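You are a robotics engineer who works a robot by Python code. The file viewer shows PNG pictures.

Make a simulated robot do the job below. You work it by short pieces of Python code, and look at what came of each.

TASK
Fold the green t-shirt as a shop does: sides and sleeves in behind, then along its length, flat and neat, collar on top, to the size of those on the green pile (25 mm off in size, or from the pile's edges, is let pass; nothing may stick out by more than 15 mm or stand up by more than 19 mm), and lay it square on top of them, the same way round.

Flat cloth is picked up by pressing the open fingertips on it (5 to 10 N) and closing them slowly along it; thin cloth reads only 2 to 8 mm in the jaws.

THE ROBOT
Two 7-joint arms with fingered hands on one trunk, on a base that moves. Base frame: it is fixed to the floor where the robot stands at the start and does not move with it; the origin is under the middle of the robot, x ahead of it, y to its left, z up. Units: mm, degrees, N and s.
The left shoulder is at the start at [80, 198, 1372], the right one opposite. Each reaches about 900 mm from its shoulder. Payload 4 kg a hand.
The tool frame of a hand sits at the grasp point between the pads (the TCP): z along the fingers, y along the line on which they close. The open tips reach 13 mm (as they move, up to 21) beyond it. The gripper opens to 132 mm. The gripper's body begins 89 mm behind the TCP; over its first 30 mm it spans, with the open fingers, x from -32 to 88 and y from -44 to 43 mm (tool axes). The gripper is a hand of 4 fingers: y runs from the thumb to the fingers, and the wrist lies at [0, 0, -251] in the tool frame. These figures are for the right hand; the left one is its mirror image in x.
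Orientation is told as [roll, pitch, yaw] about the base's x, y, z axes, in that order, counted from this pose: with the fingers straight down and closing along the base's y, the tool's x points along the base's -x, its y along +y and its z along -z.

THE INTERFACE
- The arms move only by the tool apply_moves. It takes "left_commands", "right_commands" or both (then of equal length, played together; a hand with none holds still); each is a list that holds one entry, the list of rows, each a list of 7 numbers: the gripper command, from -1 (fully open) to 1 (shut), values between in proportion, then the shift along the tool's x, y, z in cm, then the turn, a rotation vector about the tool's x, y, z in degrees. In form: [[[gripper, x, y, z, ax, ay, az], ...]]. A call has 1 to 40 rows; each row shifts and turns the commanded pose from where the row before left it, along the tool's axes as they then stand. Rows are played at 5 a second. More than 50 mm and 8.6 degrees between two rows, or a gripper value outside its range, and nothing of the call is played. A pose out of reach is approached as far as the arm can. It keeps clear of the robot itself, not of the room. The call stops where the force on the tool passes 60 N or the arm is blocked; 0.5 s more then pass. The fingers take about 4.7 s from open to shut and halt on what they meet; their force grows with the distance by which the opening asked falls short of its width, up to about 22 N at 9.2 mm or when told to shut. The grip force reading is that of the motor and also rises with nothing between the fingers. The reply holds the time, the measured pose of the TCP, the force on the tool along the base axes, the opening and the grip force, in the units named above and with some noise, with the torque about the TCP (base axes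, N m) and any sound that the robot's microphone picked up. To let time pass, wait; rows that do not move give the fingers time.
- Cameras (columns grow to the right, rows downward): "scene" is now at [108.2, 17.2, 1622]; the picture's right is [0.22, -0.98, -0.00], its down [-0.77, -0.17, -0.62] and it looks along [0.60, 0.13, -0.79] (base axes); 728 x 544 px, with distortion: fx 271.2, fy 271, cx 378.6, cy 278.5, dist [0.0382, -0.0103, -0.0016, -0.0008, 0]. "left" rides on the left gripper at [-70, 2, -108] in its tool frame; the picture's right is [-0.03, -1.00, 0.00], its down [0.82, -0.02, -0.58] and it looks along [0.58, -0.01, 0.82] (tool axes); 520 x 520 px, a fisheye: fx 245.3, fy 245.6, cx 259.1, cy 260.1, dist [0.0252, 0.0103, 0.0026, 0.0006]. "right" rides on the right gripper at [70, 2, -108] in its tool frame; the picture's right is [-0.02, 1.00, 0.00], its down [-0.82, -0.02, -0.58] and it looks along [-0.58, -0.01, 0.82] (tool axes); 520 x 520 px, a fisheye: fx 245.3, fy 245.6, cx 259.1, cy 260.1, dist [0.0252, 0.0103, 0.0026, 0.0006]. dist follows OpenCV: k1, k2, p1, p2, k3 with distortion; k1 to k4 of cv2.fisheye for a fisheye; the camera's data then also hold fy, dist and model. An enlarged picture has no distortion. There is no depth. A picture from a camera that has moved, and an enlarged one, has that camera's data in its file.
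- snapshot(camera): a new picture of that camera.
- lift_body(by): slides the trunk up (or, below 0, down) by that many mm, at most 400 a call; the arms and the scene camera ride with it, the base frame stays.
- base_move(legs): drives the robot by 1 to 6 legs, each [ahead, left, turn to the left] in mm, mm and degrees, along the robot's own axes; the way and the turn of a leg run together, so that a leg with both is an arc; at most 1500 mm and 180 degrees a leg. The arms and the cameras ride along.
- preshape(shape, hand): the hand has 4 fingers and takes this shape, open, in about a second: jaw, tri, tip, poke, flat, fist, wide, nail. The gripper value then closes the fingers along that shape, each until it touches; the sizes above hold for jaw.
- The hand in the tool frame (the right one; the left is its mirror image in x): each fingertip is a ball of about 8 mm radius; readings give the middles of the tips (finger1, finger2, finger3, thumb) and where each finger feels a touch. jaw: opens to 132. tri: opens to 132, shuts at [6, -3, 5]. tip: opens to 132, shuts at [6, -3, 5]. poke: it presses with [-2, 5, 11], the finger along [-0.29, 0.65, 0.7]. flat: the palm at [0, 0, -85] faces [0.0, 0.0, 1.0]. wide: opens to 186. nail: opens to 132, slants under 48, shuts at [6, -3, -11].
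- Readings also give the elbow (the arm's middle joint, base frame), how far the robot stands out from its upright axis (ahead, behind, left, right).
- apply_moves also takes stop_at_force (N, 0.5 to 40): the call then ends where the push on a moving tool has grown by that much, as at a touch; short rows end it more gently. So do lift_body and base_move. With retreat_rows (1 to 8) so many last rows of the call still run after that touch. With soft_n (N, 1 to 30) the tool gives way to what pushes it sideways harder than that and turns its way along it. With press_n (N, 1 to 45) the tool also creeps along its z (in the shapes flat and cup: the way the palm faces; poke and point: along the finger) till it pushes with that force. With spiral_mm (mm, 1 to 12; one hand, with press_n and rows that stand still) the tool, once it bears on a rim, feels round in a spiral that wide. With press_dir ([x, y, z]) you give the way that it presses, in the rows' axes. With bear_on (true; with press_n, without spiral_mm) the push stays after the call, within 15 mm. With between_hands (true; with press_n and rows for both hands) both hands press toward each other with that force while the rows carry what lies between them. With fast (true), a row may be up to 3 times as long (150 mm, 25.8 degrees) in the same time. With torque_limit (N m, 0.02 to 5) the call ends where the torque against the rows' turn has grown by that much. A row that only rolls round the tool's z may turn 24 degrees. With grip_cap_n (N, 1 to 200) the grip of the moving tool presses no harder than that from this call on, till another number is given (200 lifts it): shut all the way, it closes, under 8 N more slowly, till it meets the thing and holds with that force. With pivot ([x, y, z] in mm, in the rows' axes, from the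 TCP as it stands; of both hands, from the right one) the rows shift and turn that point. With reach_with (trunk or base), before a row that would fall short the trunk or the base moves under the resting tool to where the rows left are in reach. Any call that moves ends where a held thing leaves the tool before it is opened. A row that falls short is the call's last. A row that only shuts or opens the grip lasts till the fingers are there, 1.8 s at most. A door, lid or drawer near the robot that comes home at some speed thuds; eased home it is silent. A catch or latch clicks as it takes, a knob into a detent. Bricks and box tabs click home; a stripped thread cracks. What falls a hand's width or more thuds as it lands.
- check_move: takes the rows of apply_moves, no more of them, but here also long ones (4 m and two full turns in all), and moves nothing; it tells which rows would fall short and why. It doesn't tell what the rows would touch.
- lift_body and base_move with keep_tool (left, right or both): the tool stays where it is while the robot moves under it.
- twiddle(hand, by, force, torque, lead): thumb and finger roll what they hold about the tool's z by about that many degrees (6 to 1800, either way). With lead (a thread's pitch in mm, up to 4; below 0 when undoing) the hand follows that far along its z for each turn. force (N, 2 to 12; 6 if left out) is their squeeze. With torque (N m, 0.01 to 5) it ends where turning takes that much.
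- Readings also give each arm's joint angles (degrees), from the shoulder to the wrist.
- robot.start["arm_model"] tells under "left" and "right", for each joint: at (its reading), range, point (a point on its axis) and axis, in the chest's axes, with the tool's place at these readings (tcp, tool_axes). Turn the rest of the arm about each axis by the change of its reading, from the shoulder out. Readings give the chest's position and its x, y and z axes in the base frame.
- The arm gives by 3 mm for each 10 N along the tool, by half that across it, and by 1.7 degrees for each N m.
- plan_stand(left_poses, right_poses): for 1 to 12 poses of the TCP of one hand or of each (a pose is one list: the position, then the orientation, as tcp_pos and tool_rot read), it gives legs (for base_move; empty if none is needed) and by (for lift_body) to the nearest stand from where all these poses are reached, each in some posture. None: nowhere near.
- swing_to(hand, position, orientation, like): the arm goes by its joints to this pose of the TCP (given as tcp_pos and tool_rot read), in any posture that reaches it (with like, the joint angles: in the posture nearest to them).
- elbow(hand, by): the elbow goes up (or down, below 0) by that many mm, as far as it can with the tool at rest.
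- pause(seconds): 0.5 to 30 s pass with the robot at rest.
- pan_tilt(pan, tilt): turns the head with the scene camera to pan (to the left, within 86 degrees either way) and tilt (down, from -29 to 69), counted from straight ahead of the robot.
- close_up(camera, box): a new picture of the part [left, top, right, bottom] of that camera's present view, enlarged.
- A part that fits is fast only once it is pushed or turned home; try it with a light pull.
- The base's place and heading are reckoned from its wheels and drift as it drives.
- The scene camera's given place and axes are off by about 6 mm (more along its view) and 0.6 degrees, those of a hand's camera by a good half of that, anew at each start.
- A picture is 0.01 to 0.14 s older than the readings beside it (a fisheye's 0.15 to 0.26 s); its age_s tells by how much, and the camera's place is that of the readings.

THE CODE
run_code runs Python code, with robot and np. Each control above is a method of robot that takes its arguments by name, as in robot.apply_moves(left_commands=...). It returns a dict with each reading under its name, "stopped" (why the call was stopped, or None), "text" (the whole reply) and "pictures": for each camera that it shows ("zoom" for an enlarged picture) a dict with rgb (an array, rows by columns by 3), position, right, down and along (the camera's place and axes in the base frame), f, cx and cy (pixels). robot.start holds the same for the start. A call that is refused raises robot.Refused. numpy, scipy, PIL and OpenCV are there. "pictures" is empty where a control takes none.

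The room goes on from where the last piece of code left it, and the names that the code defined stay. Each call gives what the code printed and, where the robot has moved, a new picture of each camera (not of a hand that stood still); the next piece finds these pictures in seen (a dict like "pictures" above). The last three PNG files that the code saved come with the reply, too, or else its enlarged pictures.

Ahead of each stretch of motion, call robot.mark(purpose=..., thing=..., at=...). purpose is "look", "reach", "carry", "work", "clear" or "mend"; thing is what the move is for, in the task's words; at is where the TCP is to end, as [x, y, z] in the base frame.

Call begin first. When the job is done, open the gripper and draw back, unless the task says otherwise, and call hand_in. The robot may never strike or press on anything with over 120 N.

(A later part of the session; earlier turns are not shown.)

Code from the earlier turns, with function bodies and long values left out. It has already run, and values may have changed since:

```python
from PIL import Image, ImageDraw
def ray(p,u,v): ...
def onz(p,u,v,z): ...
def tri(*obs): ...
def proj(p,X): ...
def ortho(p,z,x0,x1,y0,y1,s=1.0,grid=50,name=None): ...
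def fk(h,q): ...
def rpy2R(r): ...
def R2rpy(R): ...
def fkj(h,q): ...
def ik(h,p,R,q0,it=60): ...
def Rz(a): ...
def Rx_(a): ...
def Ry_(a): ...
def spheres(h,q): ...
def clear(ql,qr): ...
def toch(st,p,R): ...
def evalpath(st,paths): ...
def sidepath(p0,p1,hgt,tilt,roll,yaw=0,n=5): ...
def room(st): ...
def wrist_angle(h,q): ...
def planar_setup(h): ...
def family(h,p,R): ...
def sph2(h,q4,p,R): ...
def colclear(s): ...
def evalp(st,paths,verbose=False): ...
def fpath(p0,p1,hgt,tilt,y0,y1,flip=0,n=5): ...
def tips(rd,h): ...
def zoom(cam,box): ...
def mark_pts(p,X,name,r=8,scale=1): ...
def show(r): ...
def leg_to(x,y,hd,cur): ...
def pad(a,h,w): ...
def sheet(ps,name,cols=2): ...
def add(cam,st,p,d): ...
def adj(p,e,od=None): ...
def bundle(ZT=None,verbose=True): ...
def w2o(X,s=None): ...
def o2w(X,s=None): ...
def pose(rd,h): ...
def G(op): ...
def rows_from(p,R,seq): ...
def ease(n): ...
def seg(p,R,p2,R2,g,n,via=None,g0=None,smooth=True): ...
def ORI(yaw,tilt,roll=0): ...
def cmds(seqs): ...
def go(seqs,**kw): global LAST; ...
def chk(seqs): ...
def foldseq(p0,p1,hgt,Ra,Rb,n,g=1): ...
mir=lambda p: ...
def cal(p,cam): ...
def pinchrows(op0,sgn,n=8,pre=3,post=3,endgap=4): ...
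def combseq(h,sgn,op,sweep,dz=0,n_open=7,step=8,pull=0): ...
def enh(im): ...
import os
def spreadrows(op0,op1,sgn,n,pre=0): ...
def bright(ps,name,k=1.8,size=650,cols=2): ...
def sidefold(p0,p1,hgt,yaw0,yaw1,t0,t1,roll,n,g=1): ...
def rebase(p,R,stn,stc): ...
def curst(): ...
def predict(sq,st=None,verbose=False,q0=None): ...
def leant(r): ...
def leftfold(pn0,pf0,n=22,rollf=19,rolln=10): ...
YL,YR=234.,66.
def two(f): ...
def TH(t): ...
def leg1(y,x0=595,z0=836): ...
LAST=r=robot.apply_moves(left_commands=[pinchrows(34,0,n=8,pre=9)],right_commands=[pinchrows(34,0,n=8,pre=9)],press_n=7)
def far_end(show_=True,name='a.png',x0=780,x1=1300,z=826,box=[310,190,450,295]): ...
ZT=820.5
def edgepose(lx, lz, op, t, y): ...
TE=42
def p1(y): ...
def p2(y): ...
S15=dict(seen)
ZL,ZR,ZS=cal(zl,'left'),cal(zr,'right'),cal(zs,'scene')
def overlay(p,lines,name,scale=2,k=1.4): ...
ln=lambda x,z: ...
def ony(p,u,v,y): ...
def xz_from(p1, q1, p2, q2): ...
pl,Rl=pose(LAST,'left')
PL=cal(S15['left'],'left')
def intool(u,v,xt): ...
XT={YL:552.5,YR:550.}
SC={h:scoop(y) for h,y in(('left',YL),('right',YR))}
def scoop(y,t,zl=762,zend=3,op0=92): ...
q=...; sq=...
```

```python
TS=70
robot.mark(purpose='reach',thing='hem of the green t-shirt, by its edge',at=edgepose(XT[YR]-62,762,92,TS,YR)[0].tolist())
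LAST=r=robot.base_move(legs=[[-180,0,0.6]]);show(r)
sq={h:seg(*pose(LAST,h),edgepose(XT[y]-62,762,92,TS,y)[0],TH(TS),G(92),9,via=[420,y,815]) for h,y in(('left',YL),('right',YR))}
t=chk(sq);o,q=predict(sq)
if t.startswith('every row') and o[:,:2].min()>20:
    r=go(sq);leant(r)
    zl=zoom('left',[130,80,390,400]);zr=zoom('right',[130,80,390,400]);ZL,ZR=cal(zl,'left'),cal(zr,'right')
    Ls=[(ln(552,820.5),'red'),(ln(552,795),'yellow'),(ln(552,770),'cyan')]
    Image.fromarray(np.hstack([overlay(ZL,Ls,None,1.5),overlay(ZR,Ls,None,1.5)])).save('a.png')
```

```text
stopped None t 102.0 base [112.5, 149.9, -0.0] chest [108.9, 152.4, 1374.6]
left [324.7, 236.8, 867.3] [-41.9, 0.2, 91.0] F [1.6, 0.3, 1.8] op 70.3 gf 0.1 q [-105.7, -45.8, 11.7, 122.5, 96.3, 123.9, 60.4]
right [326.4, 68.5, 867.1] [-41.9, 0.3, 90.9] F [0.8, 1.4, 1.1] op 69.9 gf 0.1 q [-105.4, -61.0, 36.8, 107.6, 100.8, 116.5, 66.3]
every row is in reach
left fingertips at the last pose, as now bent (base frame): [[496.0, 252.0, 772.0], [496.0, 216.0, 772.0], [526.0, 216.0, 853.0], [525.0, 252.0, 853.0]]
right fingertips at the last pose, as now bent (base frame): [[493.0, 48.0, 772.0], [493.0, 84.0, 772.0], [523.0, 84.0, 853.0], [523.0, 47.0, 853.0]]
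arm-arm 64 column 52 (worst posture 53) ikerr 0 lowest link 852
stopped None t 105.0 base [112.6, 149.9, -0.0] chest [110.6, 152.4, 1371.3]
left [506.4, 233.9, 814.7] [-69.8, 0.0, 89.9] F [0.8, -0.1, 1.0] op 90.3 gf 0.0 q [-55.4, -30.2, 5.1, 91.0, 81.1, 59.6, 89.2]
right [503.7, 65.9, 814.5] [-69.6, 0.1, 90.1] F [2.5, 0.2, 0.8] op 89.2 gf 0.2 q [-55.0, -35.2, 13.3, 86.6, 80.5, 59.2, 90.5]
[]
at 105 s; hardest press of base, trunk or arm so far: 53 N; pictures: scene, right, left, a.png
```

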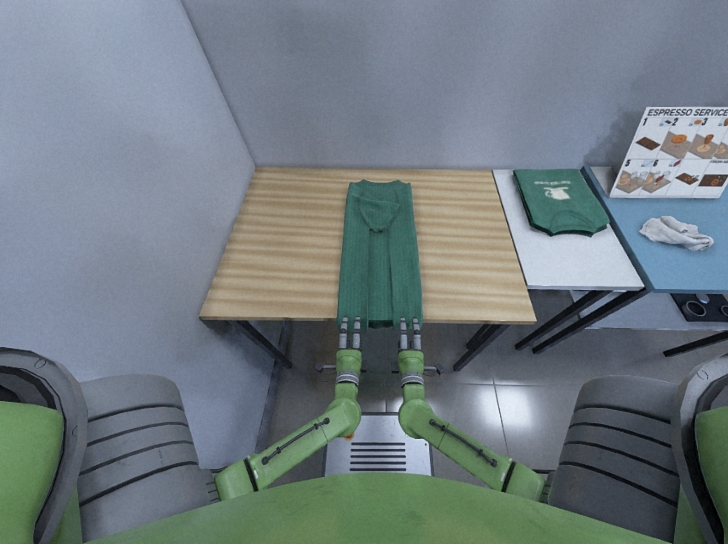

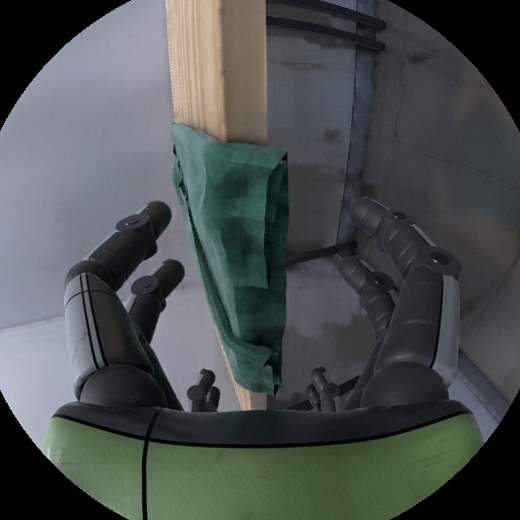

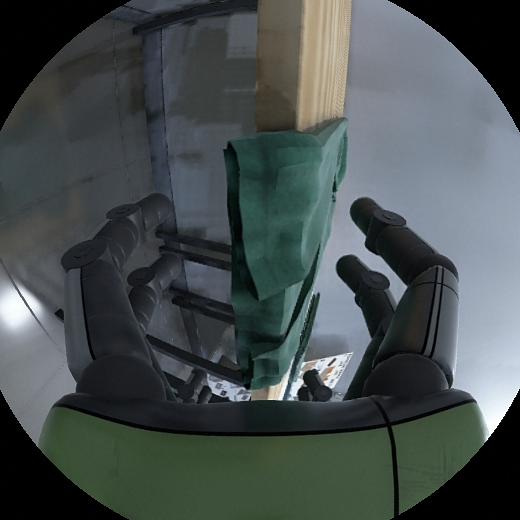

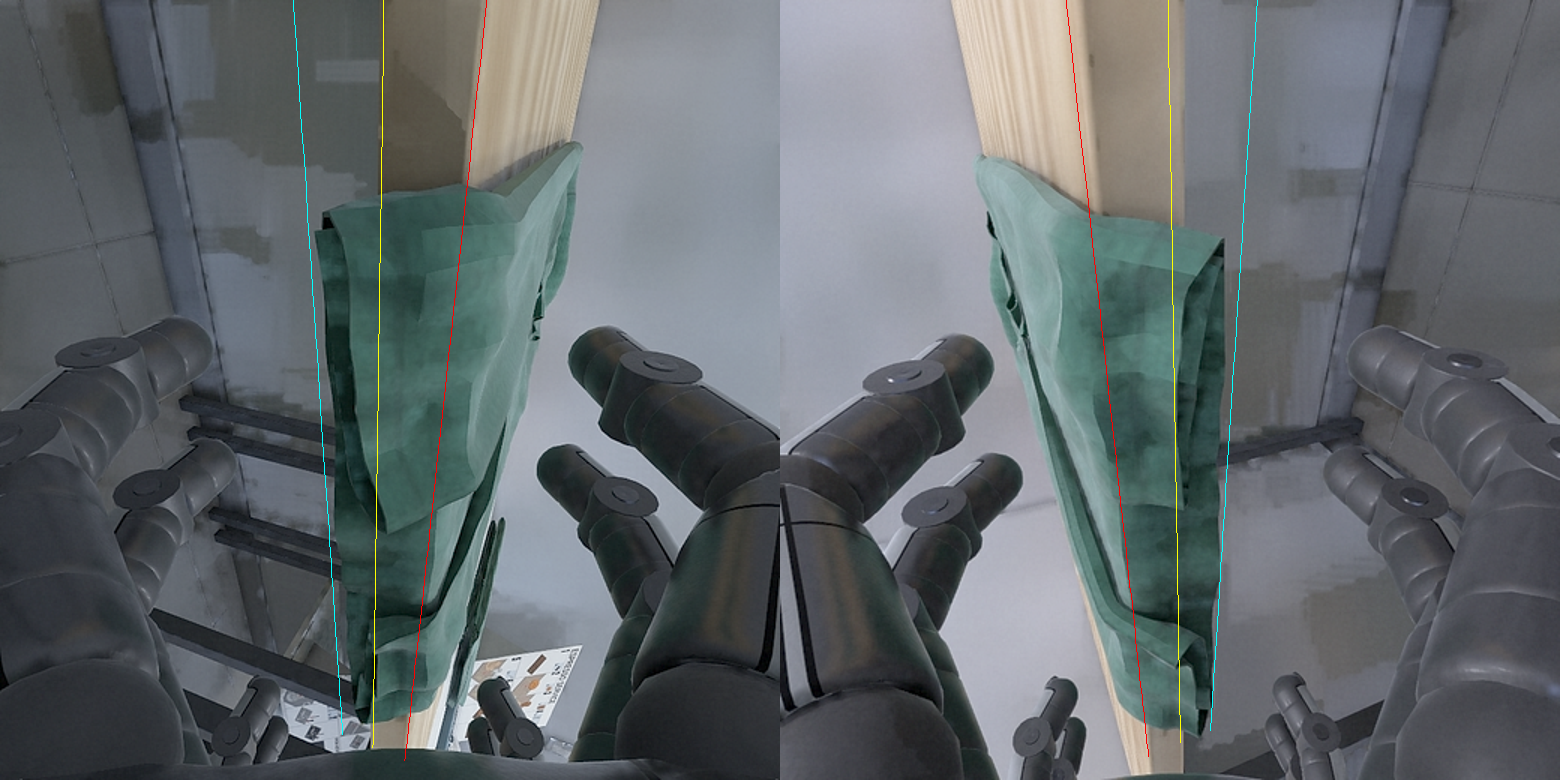

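```python
zs=cal(zoom('scene',[320,280,440,370]),'scene')
overlay(zs,[(ln(552,820.5),'red'),(ln(552,795),'yellow')],'b.png',2)
I=Image.open('b.png');D=ImageDraw.Draw(I)
for h in('left','right'):
    for u,v in (proj(zs,tips(LAST,h))+.5)*2-.5:D.ellipse([u-4,v-4,u+4,v+4],outline='red')
I.save('b.png')
mark_pts(ZR,tips(LAST,'right'),'a.png',scale=1.5);mark_pts(ZL,tips(LAST,'left'),'c.png',scale=1.5)
```

```text
at 105 s; hardest press of base, trunk or arm so far: 53 N; pictures: b.png, a.png, c.png
```

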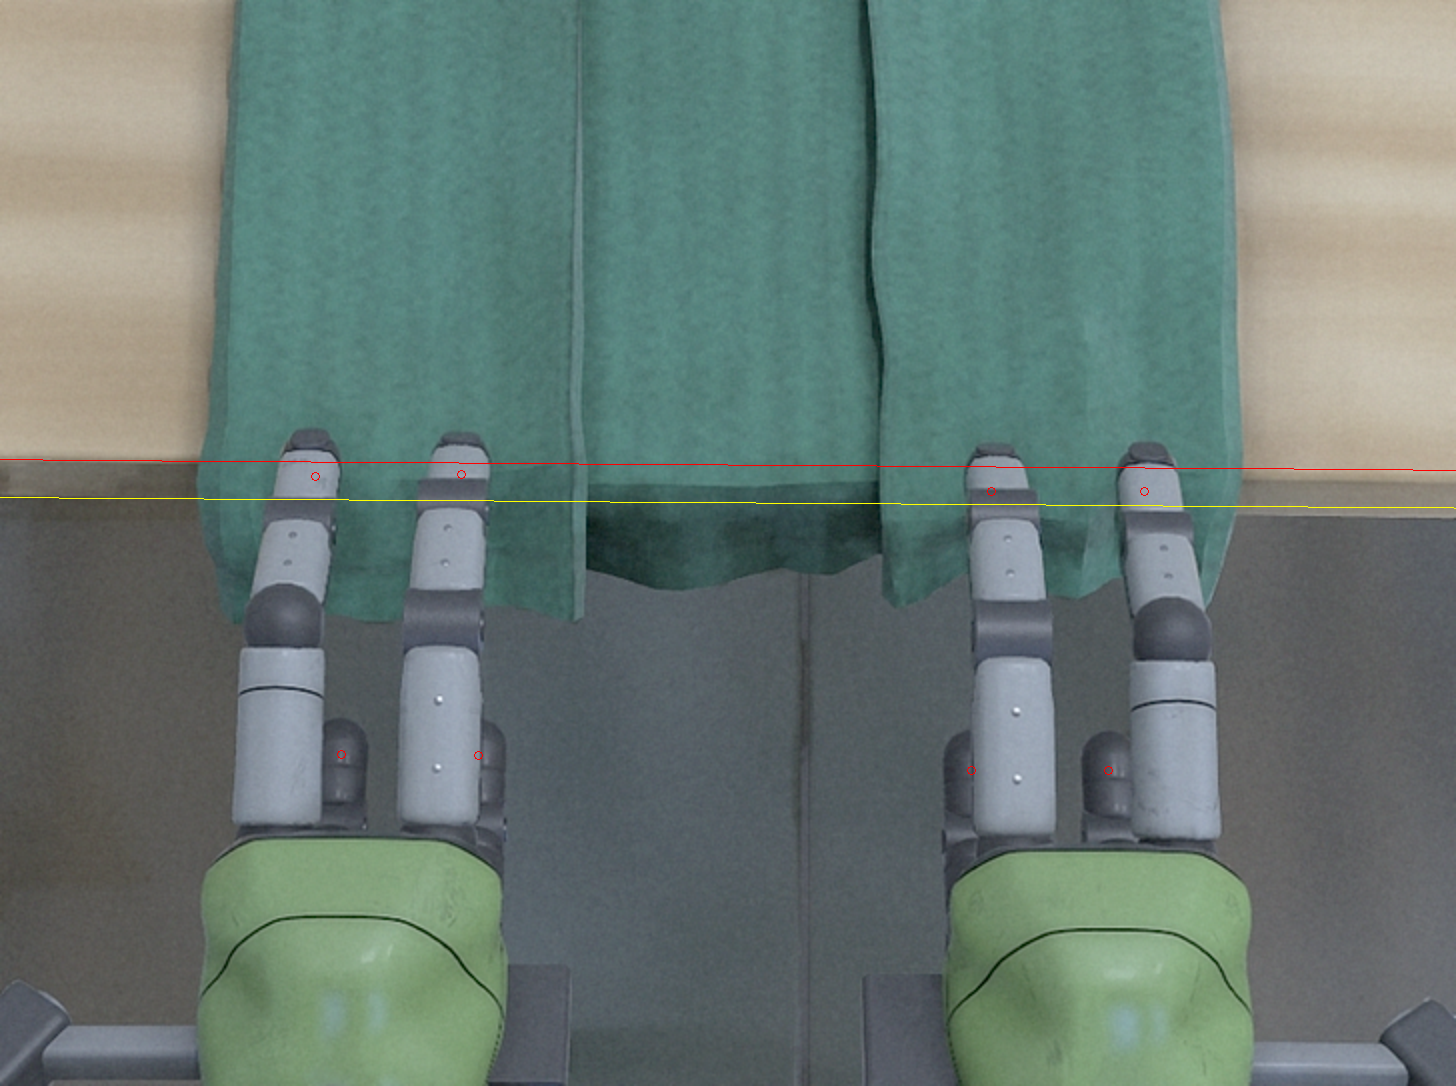

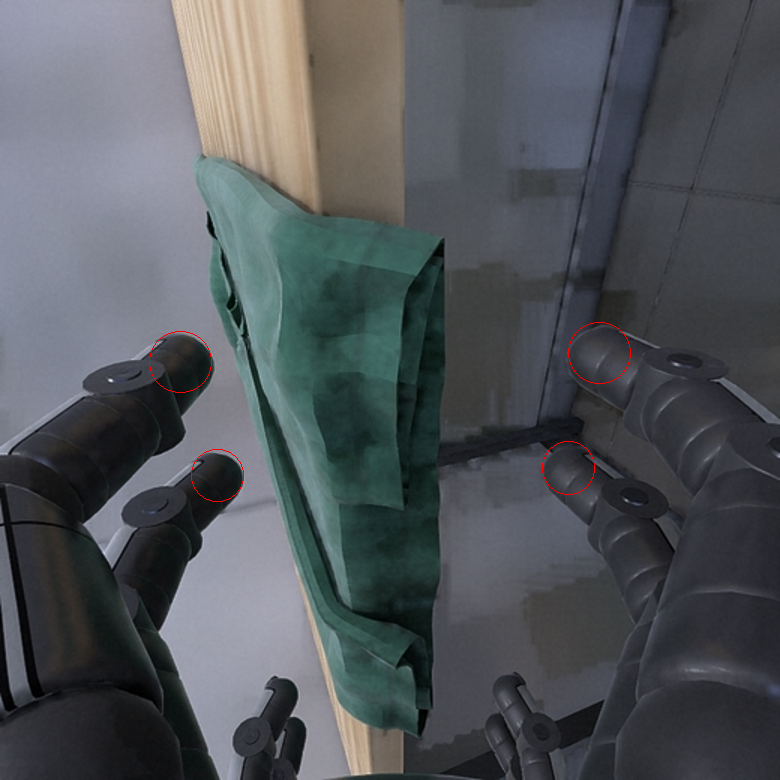

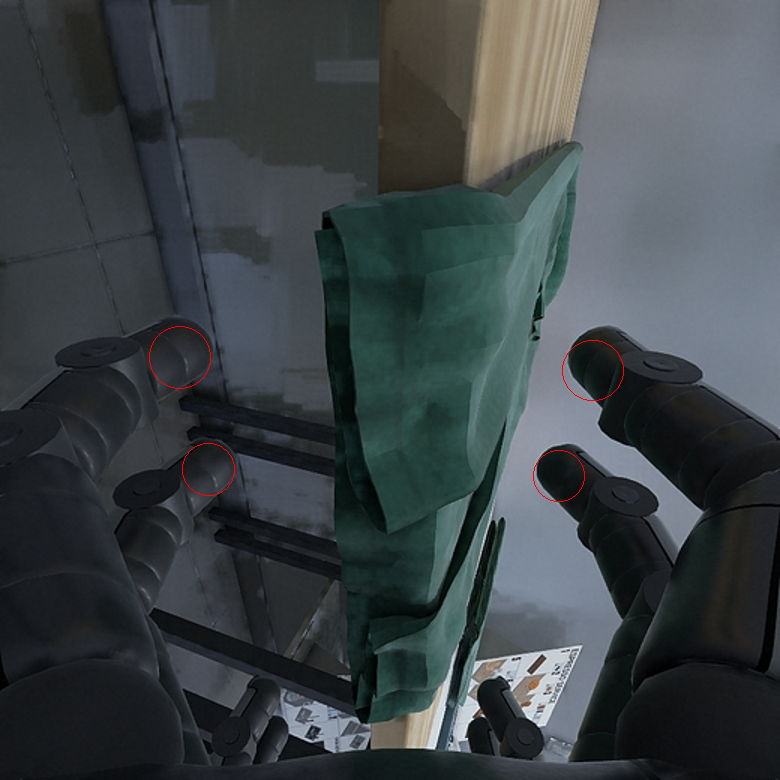

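```python
XT={YL:550.5,YR:547.5}
SC={'left':scoop(YL,TS),'right':[[(p-[0,0,2],R,g) for p,R,g in part] for part in scoop(YR,TS)]}
robot.mark(purpose='reach',thing='hem of the green t-shirt, by its edge',at=SC['right'][1][-1][0].tolist())
r=go({h:SC[h][0]+SC[h][1][:7] for h in SC},stop_at_force=9);leant(r)
bright([zoom('left',[130,100,390,380]),zoom('right',[130,100,390,380])],'a.png',k=1.5,size=720)
```

```text
stopped None t 109.7 base [112.6, 149.9, -0.0] chest [110.7, 152.4, 1371.3]
left [545.2, 233.9, 849.4] [-70.3, 0.0, 89.9] F [2.0, 0.7, 0.7] op 61.0 gf 0.1 q [-44.5, -31.0, 9.3, 94.7, 87.8, 49.0, 81.2]
right [541.8, 66.4, 847.4] [-70.1, 0.1, 90.1] F [3.6, 1.8, 1.1] op 60.7 gf 0.0 q [-44.0, -36.1, 17.6, 89.8, 86.5, 48.3, 83.3]
[]
at 110 s; hardest press of base, trunk or arm so far: 53 N; pictures: scene, right, left, a.png
```

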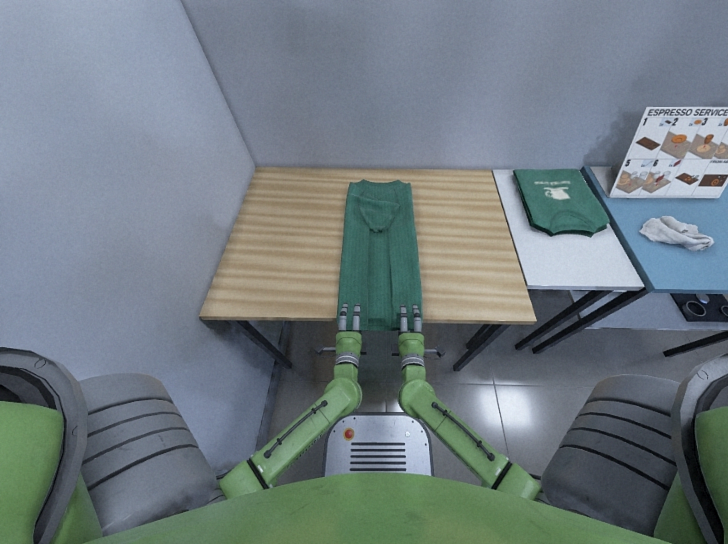

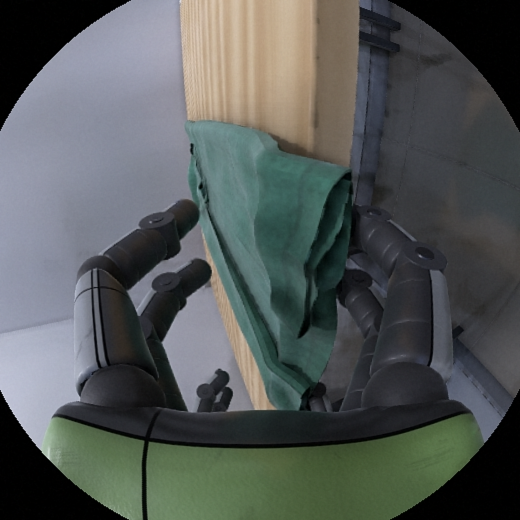

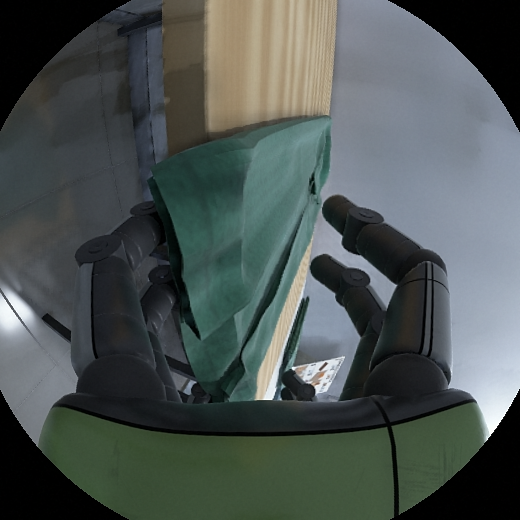

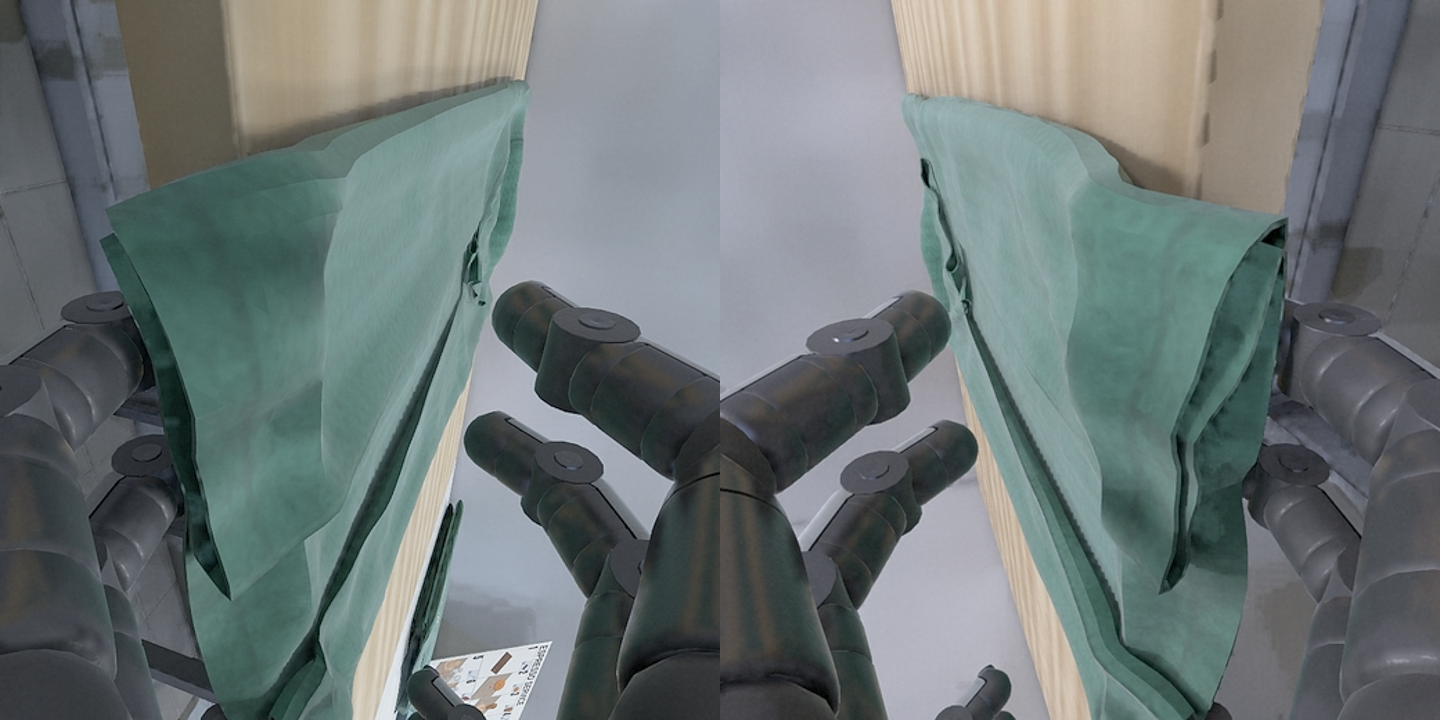

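```python
robot.mark(purpose='work',thing='grip the hem of the green t-shirt',at=SC['right'][1][-1][0].tolist())
r=go({h:SC[h][1][7:] for h in SC},stop_at_force=12);leant(r);print(r['left_fingertips'],r['right_fingertips'])
bright([zoom('left',[130,100,390,380]),zoom('right',[130,100,390,380])],'a.png',k=1.5,size=720)
Image.fromarray(zoom('scene',[320,280,440,370])['rgb']).resize((1456,1088),Image.BICUBIC).save('b.png')
```

```text
stopped None t 113.0 base [112.6, 149.9, -0.0] chest [110.8, 152.4, 1371.3]
left [535.7, 234.3, 830.9] [-69.8, 0.0, 90.0] F [3.1, 0.4, 2.9] op 11.1 gf 22.0 q [-46.6, -30.0, 7.6, 92.2, 85.0, 50.6, 85.2]
right [533.1, 65.7, 829.5] [-70.0, -0.4, 89.6] F [3.3, 1.0, 0.8] op 14.4 gf 21.8 q [-46.5, -34.4, 15.3, 87.3, 83.1, 50.9, 88.2]
[]
[[-17.6, 7.2, 2.2], [17.6, 9.2, 2.8], [17.7, -9.2, 2.8], [-18.8, -8.3, 2.5]] [[18.0, 7.0, 2.1], [-17.7, 8.7, 2.0], [-17.8, -7.8, 2.2], [18.1, -10.5, 1.9]]
at 113 s; hardest press of base, trunk or arm so far: 53 N; pictures: scene, right, left, a.png, b.png
```

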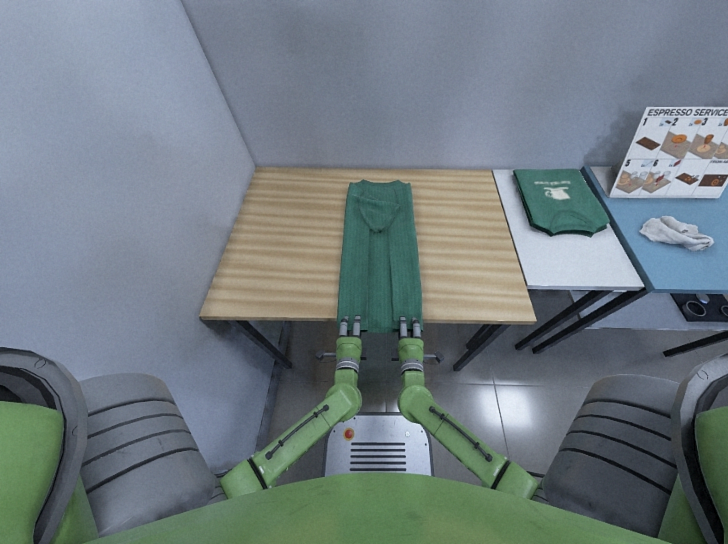

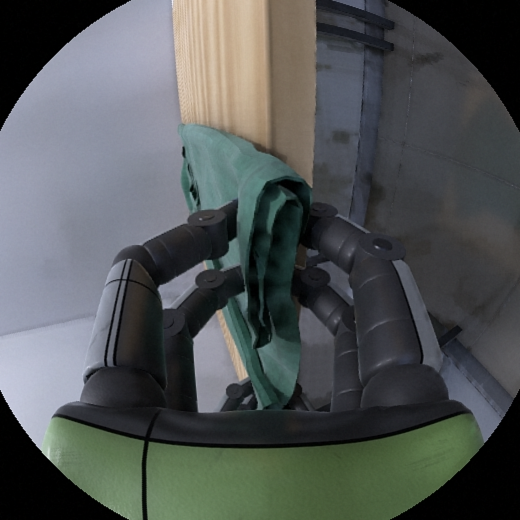

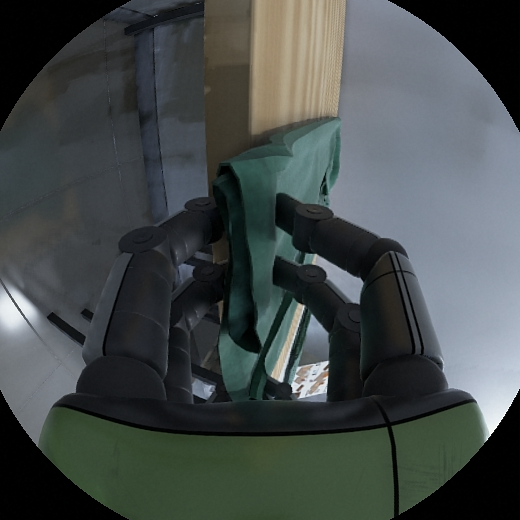

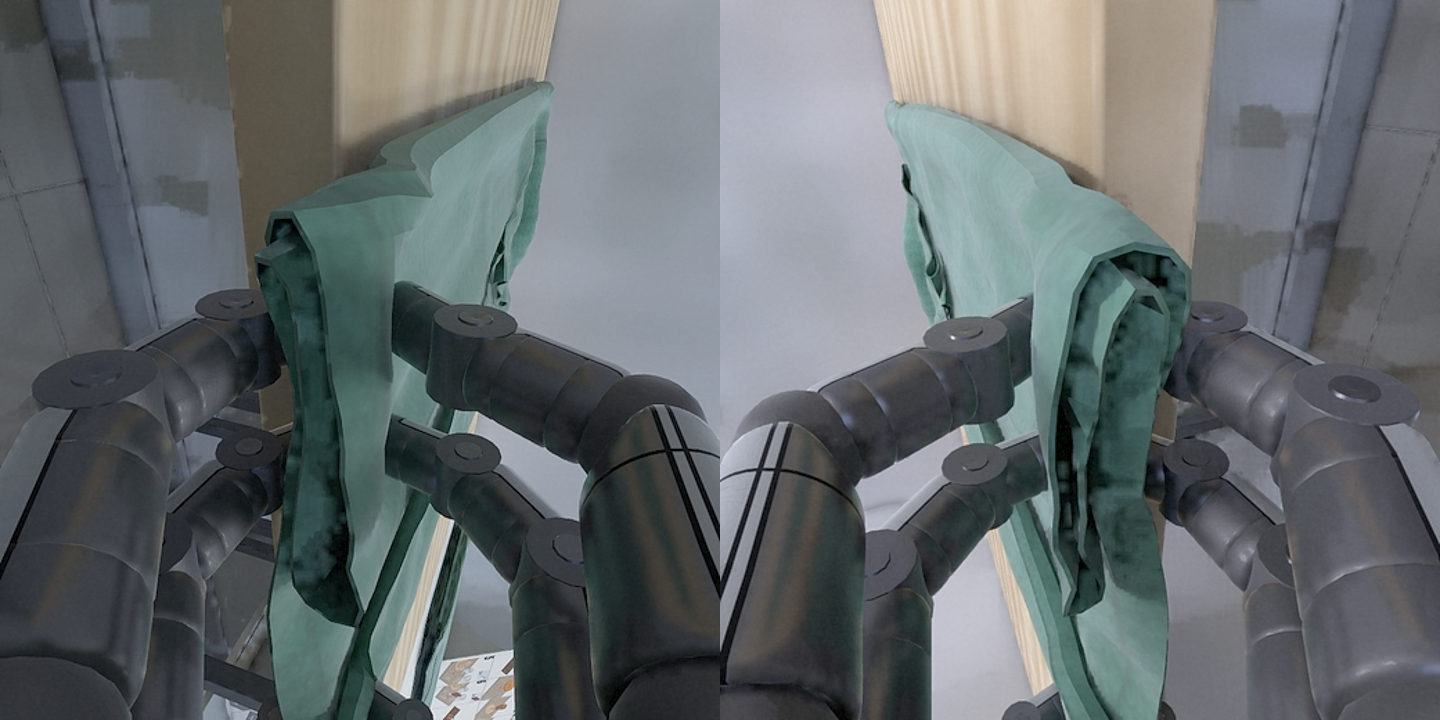

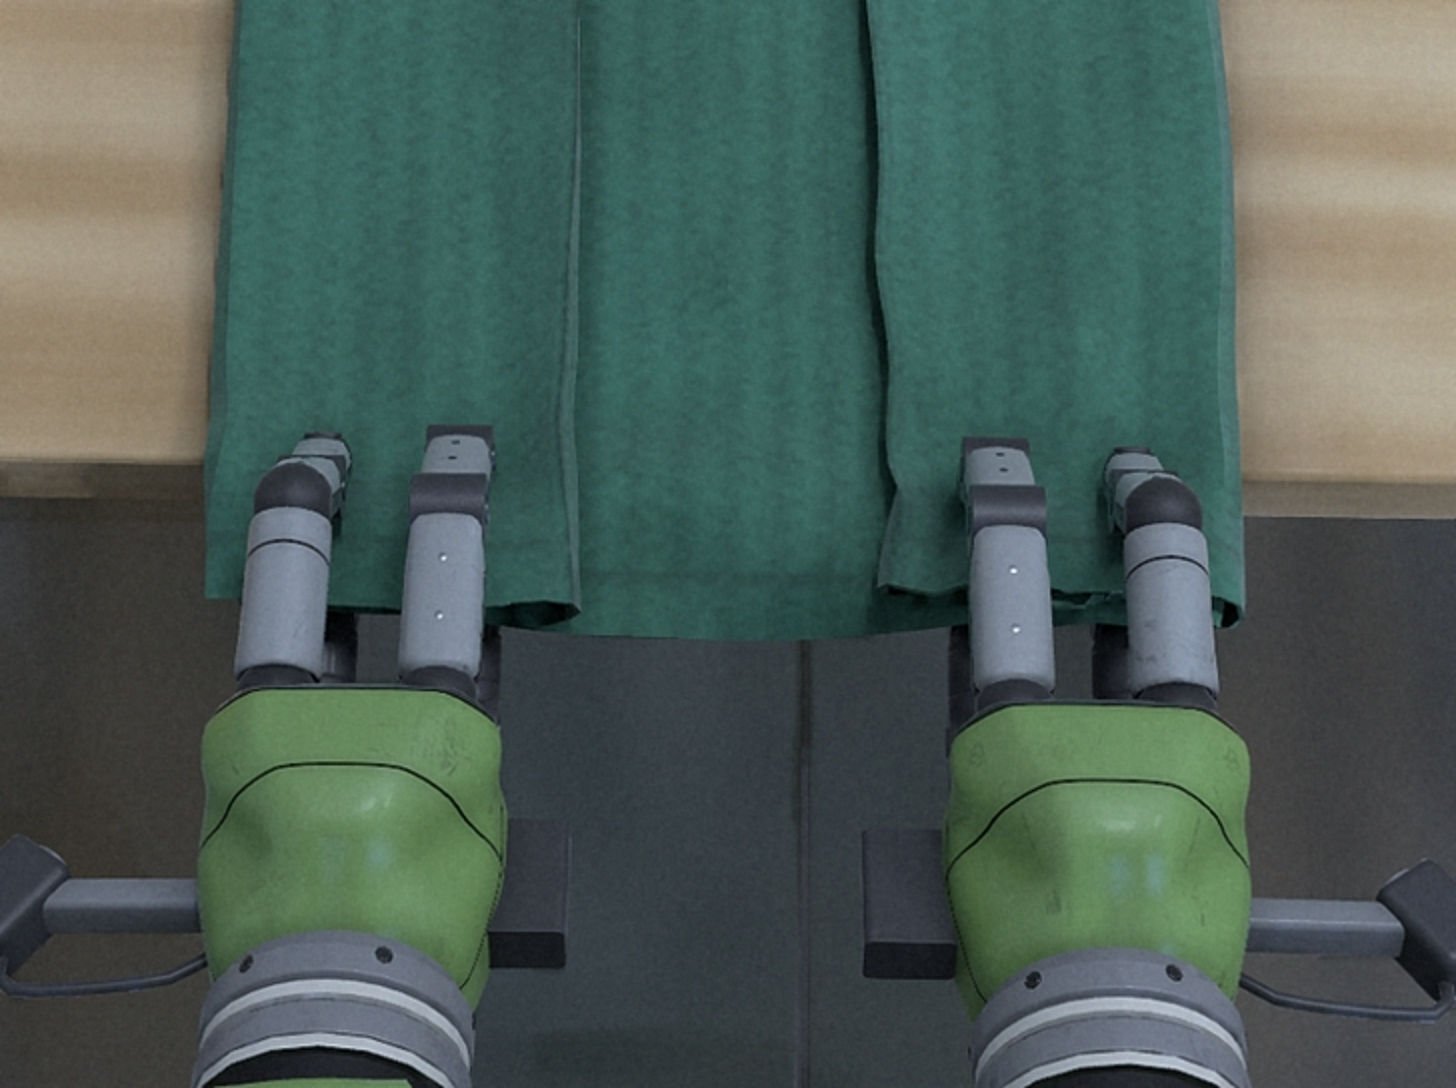

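```python
def spline(keys,ns):
    # keys: (x,z,tilt); ns rows between keys; smooth through them
    from scipy.interpolate import PchipInterpolator
    K=np.array(keys,float);T=np.r_[0,np.cumsum(ns)];f=PchipInterpolator(T,K);return f(np.arange(1,T[-1]+1))
def both(tab,g=1,dx={'left':0,'right':0},ys=None):
    ys=ys or {'left':YL,'right':YR}
    return {h:[(np.array([x+dx[h],ys[h],z]),TH(t),g) for x,z,t in tab] for h in('left','right')}
tab=spline([(534.5,830,70),(500,836,62),(420,842,42),(338,848,24),(362,926,24),(432,1006,22),(526,1056,20)],[3,5,6,5,5,5])
sq=both(tab,dx={'left':1.3,'right':-1.3});t=chk(sq);o,q=predict(sq)
if t.startswith('every row') and o[:,:2].min()>20:
    robot.mark(purpose='work',thing='fold the green t-shirt along its length, hem up to the shoulders',at=sq['right'][-1][0].tolist())
    r=go(sq);leant(r)
    a=far_end(x0=560,x1=1100,box=[300,190,460,340])
```

```text
every row is in reach
left fingertips at the last pose, as now bent (base frame): [[521.0, 252.0, 1050.0], [519.0, 216.0, 1050.0], [536.0, 216.0, 1056.0], [536.0, 252.0, 1056.0]]
right fingertips at the last pose, as now bent (base frame): [[517.0, 48.0, 1051.0], [516.0, 84.0, 1050.0], [531.0, 84.0, 1056.0], [533.0, 48.0, 1057.0]]
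arm-arm 64 column 48 (worst posture 48) ikerr 0 lowest link 880
stopped None t 119.9 base [112.6, 149.9, -0.0] chest [112.2, 152.4, 1370.3]
left [527.2, 233.9, 1054.3] [-20.0, 0.0, 90.2] F [1.6, -0.5, 2.2] op 11.1 gf 22.1 q [-25.2, -41.4, 76.6, 93.6, 114.9, 142.8, -35.3]
right [523.9, 66.3, 1053.9] [-20.3, 0.1, 90.3] F [-0.9, 1.5, 1.5] op 13.3 gf 21.9 q [-24.4, -42.7, 76.1, 95.5, 115.5, 142.3, -35.9]
[]
at 120 s; hardest press of base, trunk or arm so far: 53 N; pictures: scene, right, left, a.png
```

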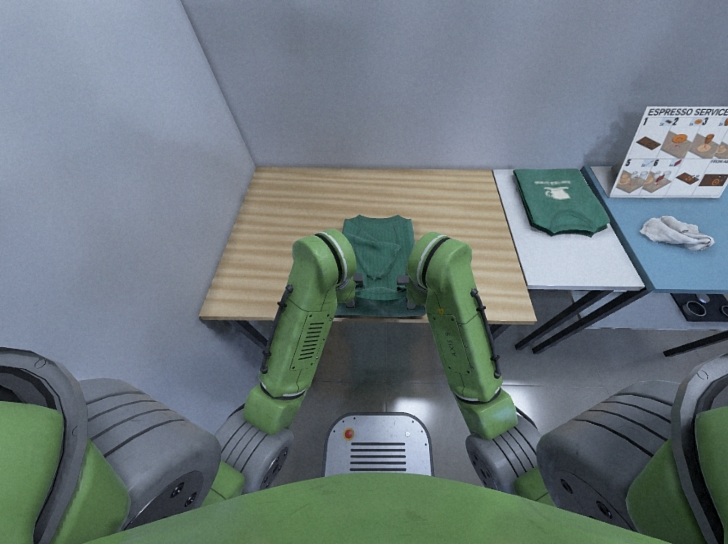

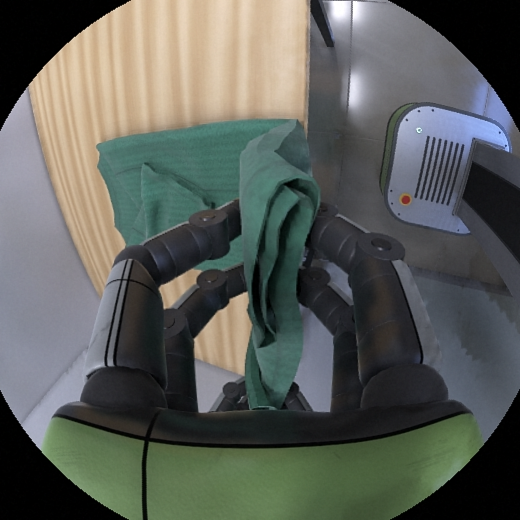

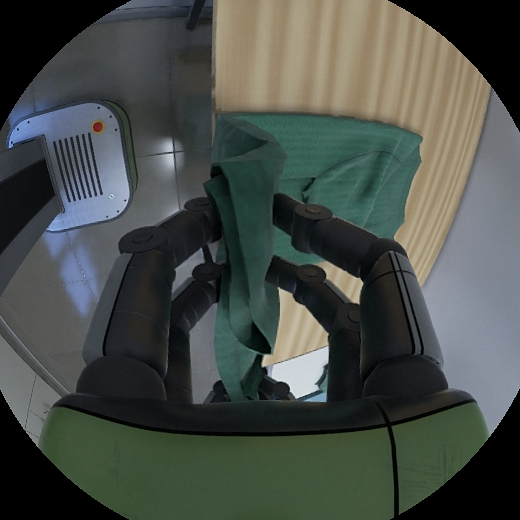

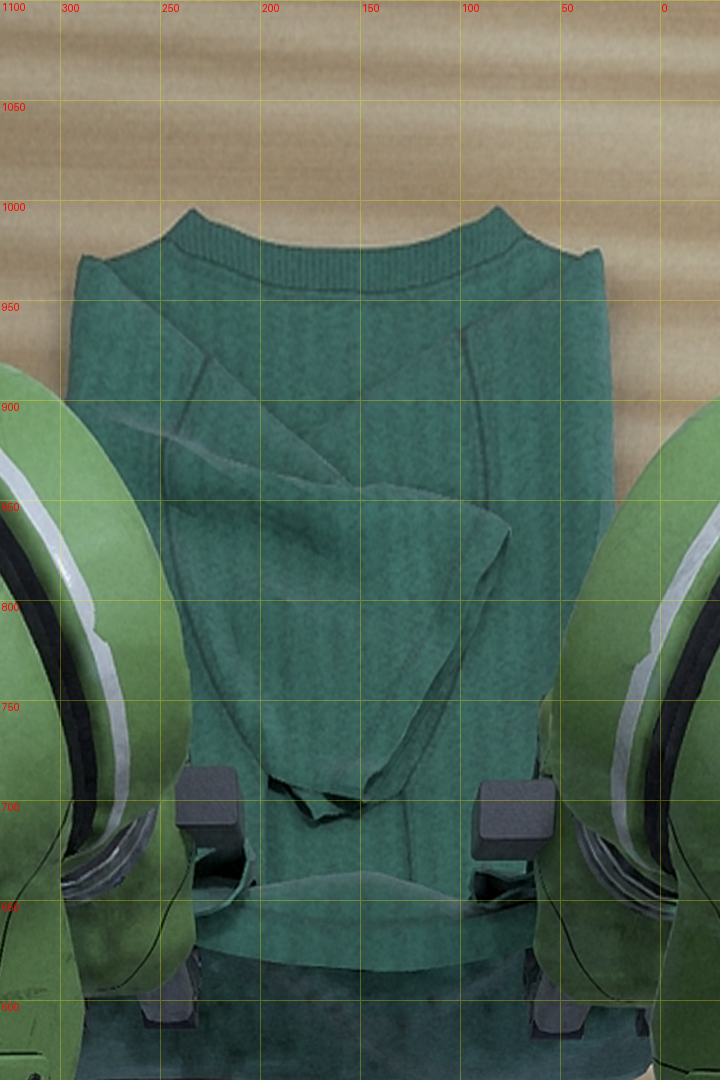

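```python
robot.mark(purpose='work',thing='fold the green t-shirt along its length, hem up to the shoulders',at=[750,66,1054])
LAST=r=robot.base_move(legs=[[222,4,0]]);show(r);leant(r)
S16={c:robot.snapshot(camera=c)['pictures'][c] for c in('left','right','scene')}
ortho(cal(S16['left'],'left'),827,560,1060,-30,350,s=1.8,grid=50,name='o1.png');ortho(cal(S16['right'],'right'),827,560,1060,-30,350,s=1.8,grid=50,name='o2.png')
def join(names,out):
    ims=[np.array(Image.open(n)) for n in names];h=max(i.shape[0] for i in ims);Image.fromarray(np.hstack([pad(i,h,i.shape[1]) for i in ims])).save(out)
    for n in names:os.remove(n)
join(['o1.png','o2.png'],'a.png')
```

```text
stopped None t 122.6 base [339.4, 155.2, 0.1] chest [339.2, 158.1, 1370.3]
left [754.1, 239.3, 1054.1] [-20.0, 0.0, 90.2] F [0.9, 0.0, -0.4] op 11.1 gf 22.2 q [-25.2, -41.4, 76.6, 93.6, 114.9, 142.8, -35.3]
right [750.9, 72.1, 1053.8] [-20.2, 0.1, 90.3] F [0.1, 1.0, -0.8] op 13.3 gf 22.1 q [-24.4, -42.6, 76.2, 95.4, 115.4, 142.4, -35.9]
[]
at 123 s; hardest press of base, trunk or arm so far: 53 N; pictures: scene, right, left, a.png
```

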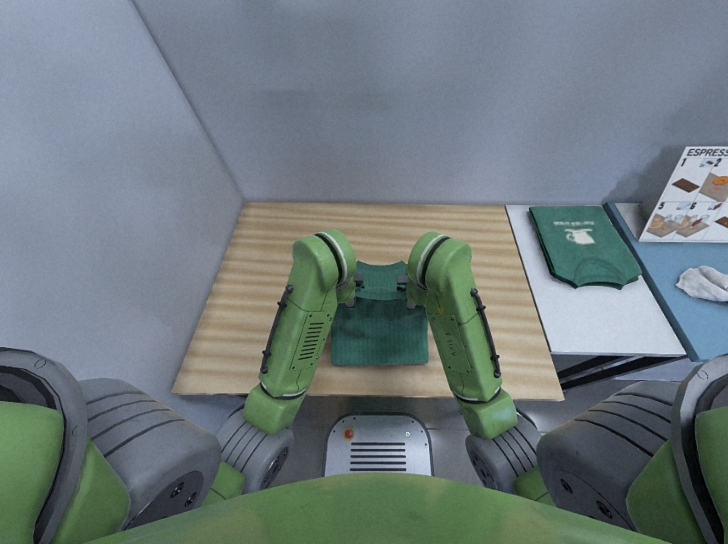

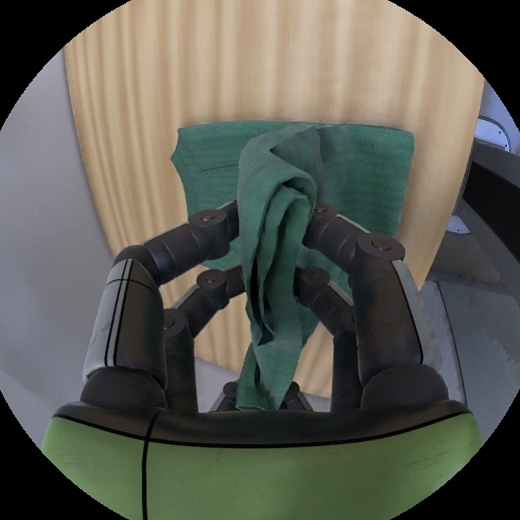

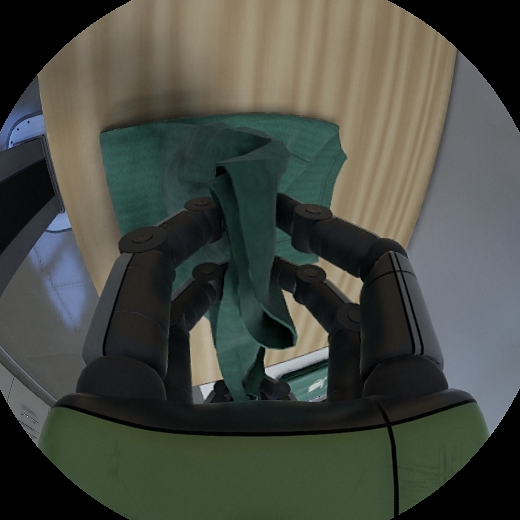

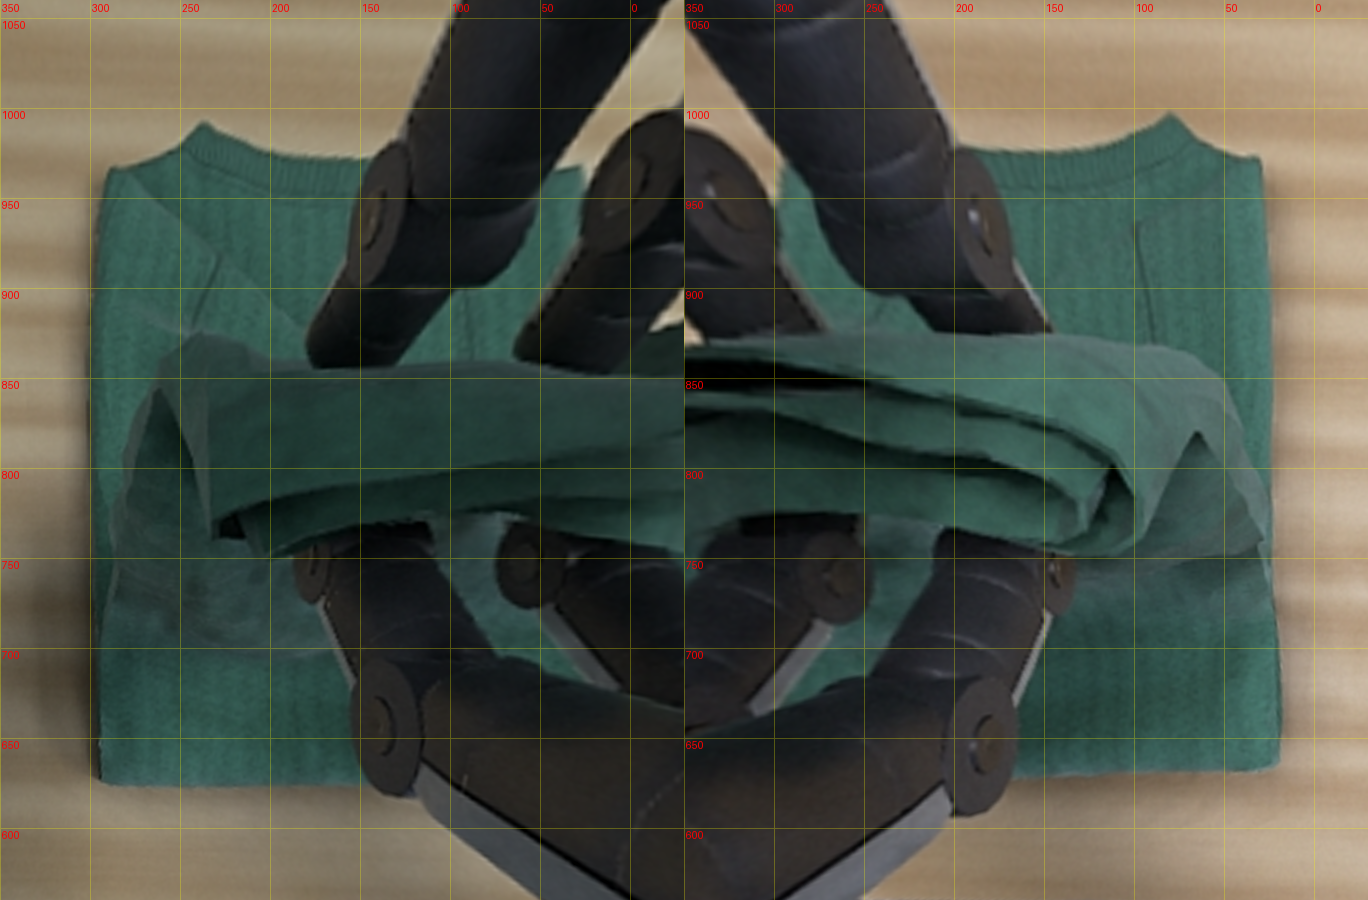

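```python
YL2,YR2=243.,75.
sq={h:seg(*pose(LAST,h),np.array([915.,y,860.]),TH(-12),1,14,via=[838,y,958]) for h,y in(('left',YL2),('right',YR2))}
t=chk(sq);o,q=predict(sq)
if t.startswith('every row') and o[:,:2].min()>20:
    robot.mark(purpose='work',thing='fold the green t-shirt along its length, hem up to the shoulders',at=[915,YR2,860])
    r=go(sq);leant(r)
    S17={c:robot.snapshot(camera=c)['pictures'][c] for c in('left','right')}
    ortho(cal(S17['left'],'left'),828,560,1060,-30,350,s=1.8,grid=50,name='o1.png');ortho(cal(S17['right'],'right'),828,560,1060,-30,350,s=1.8,grid=50,name='o2.png');join(['o1.png','o2.png'],'a.png')
    a=cal(zoom('scene',[300,240,460,385]),'scene');ortho(a,829,560,1060,-30,350,s=2,grid=50,name='b.png')
```

```text
every row is in reach
left fingertips at the last pose, as now bent (base frame): [[905.0, 261.0, 860.0], [904.0, 225.0, 861.0], [921.0, 225.0, 857.0], [922.0, 261.0, 857.0]]
right fingertips at the last pose, as now bent (base frame): [[905.0, 57.0, 860.0], [904.0, 93.0, 861.0], [920.0, 93.0, 858.0], [922.0, 57.0, 858.0]]
arm-arm 63 column 42 (worst posture 38) ikerr 0 lowest link 1058
stopped None t 127.2 base [339.4, 155.2, 0.1] chest [340.3, 158.3, 1370.3]
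left [914.3, 243.4, 861.5] [11.9, 0.0, 90.1] F [-1.1, -0.7, -0.6] op 10.7 gf 21.7 q [-11.7, 35.4, 21.2, 28.4, 142.0, 119.1, -28.6]
right [914.3, 74.6, 861.2] [12.0, -0.1, 90.1] F [-2.9, -1.2, 2.4] op 11.8 gf 22.5 q [-11.6, 35.4, 21.2, 28.5, 142.0, 119.2, -28.7]
[]
at 130 s; hardest press of base, trunk or arm so far: 53 N; pictures: scene, right, left, a.png, b.png
```

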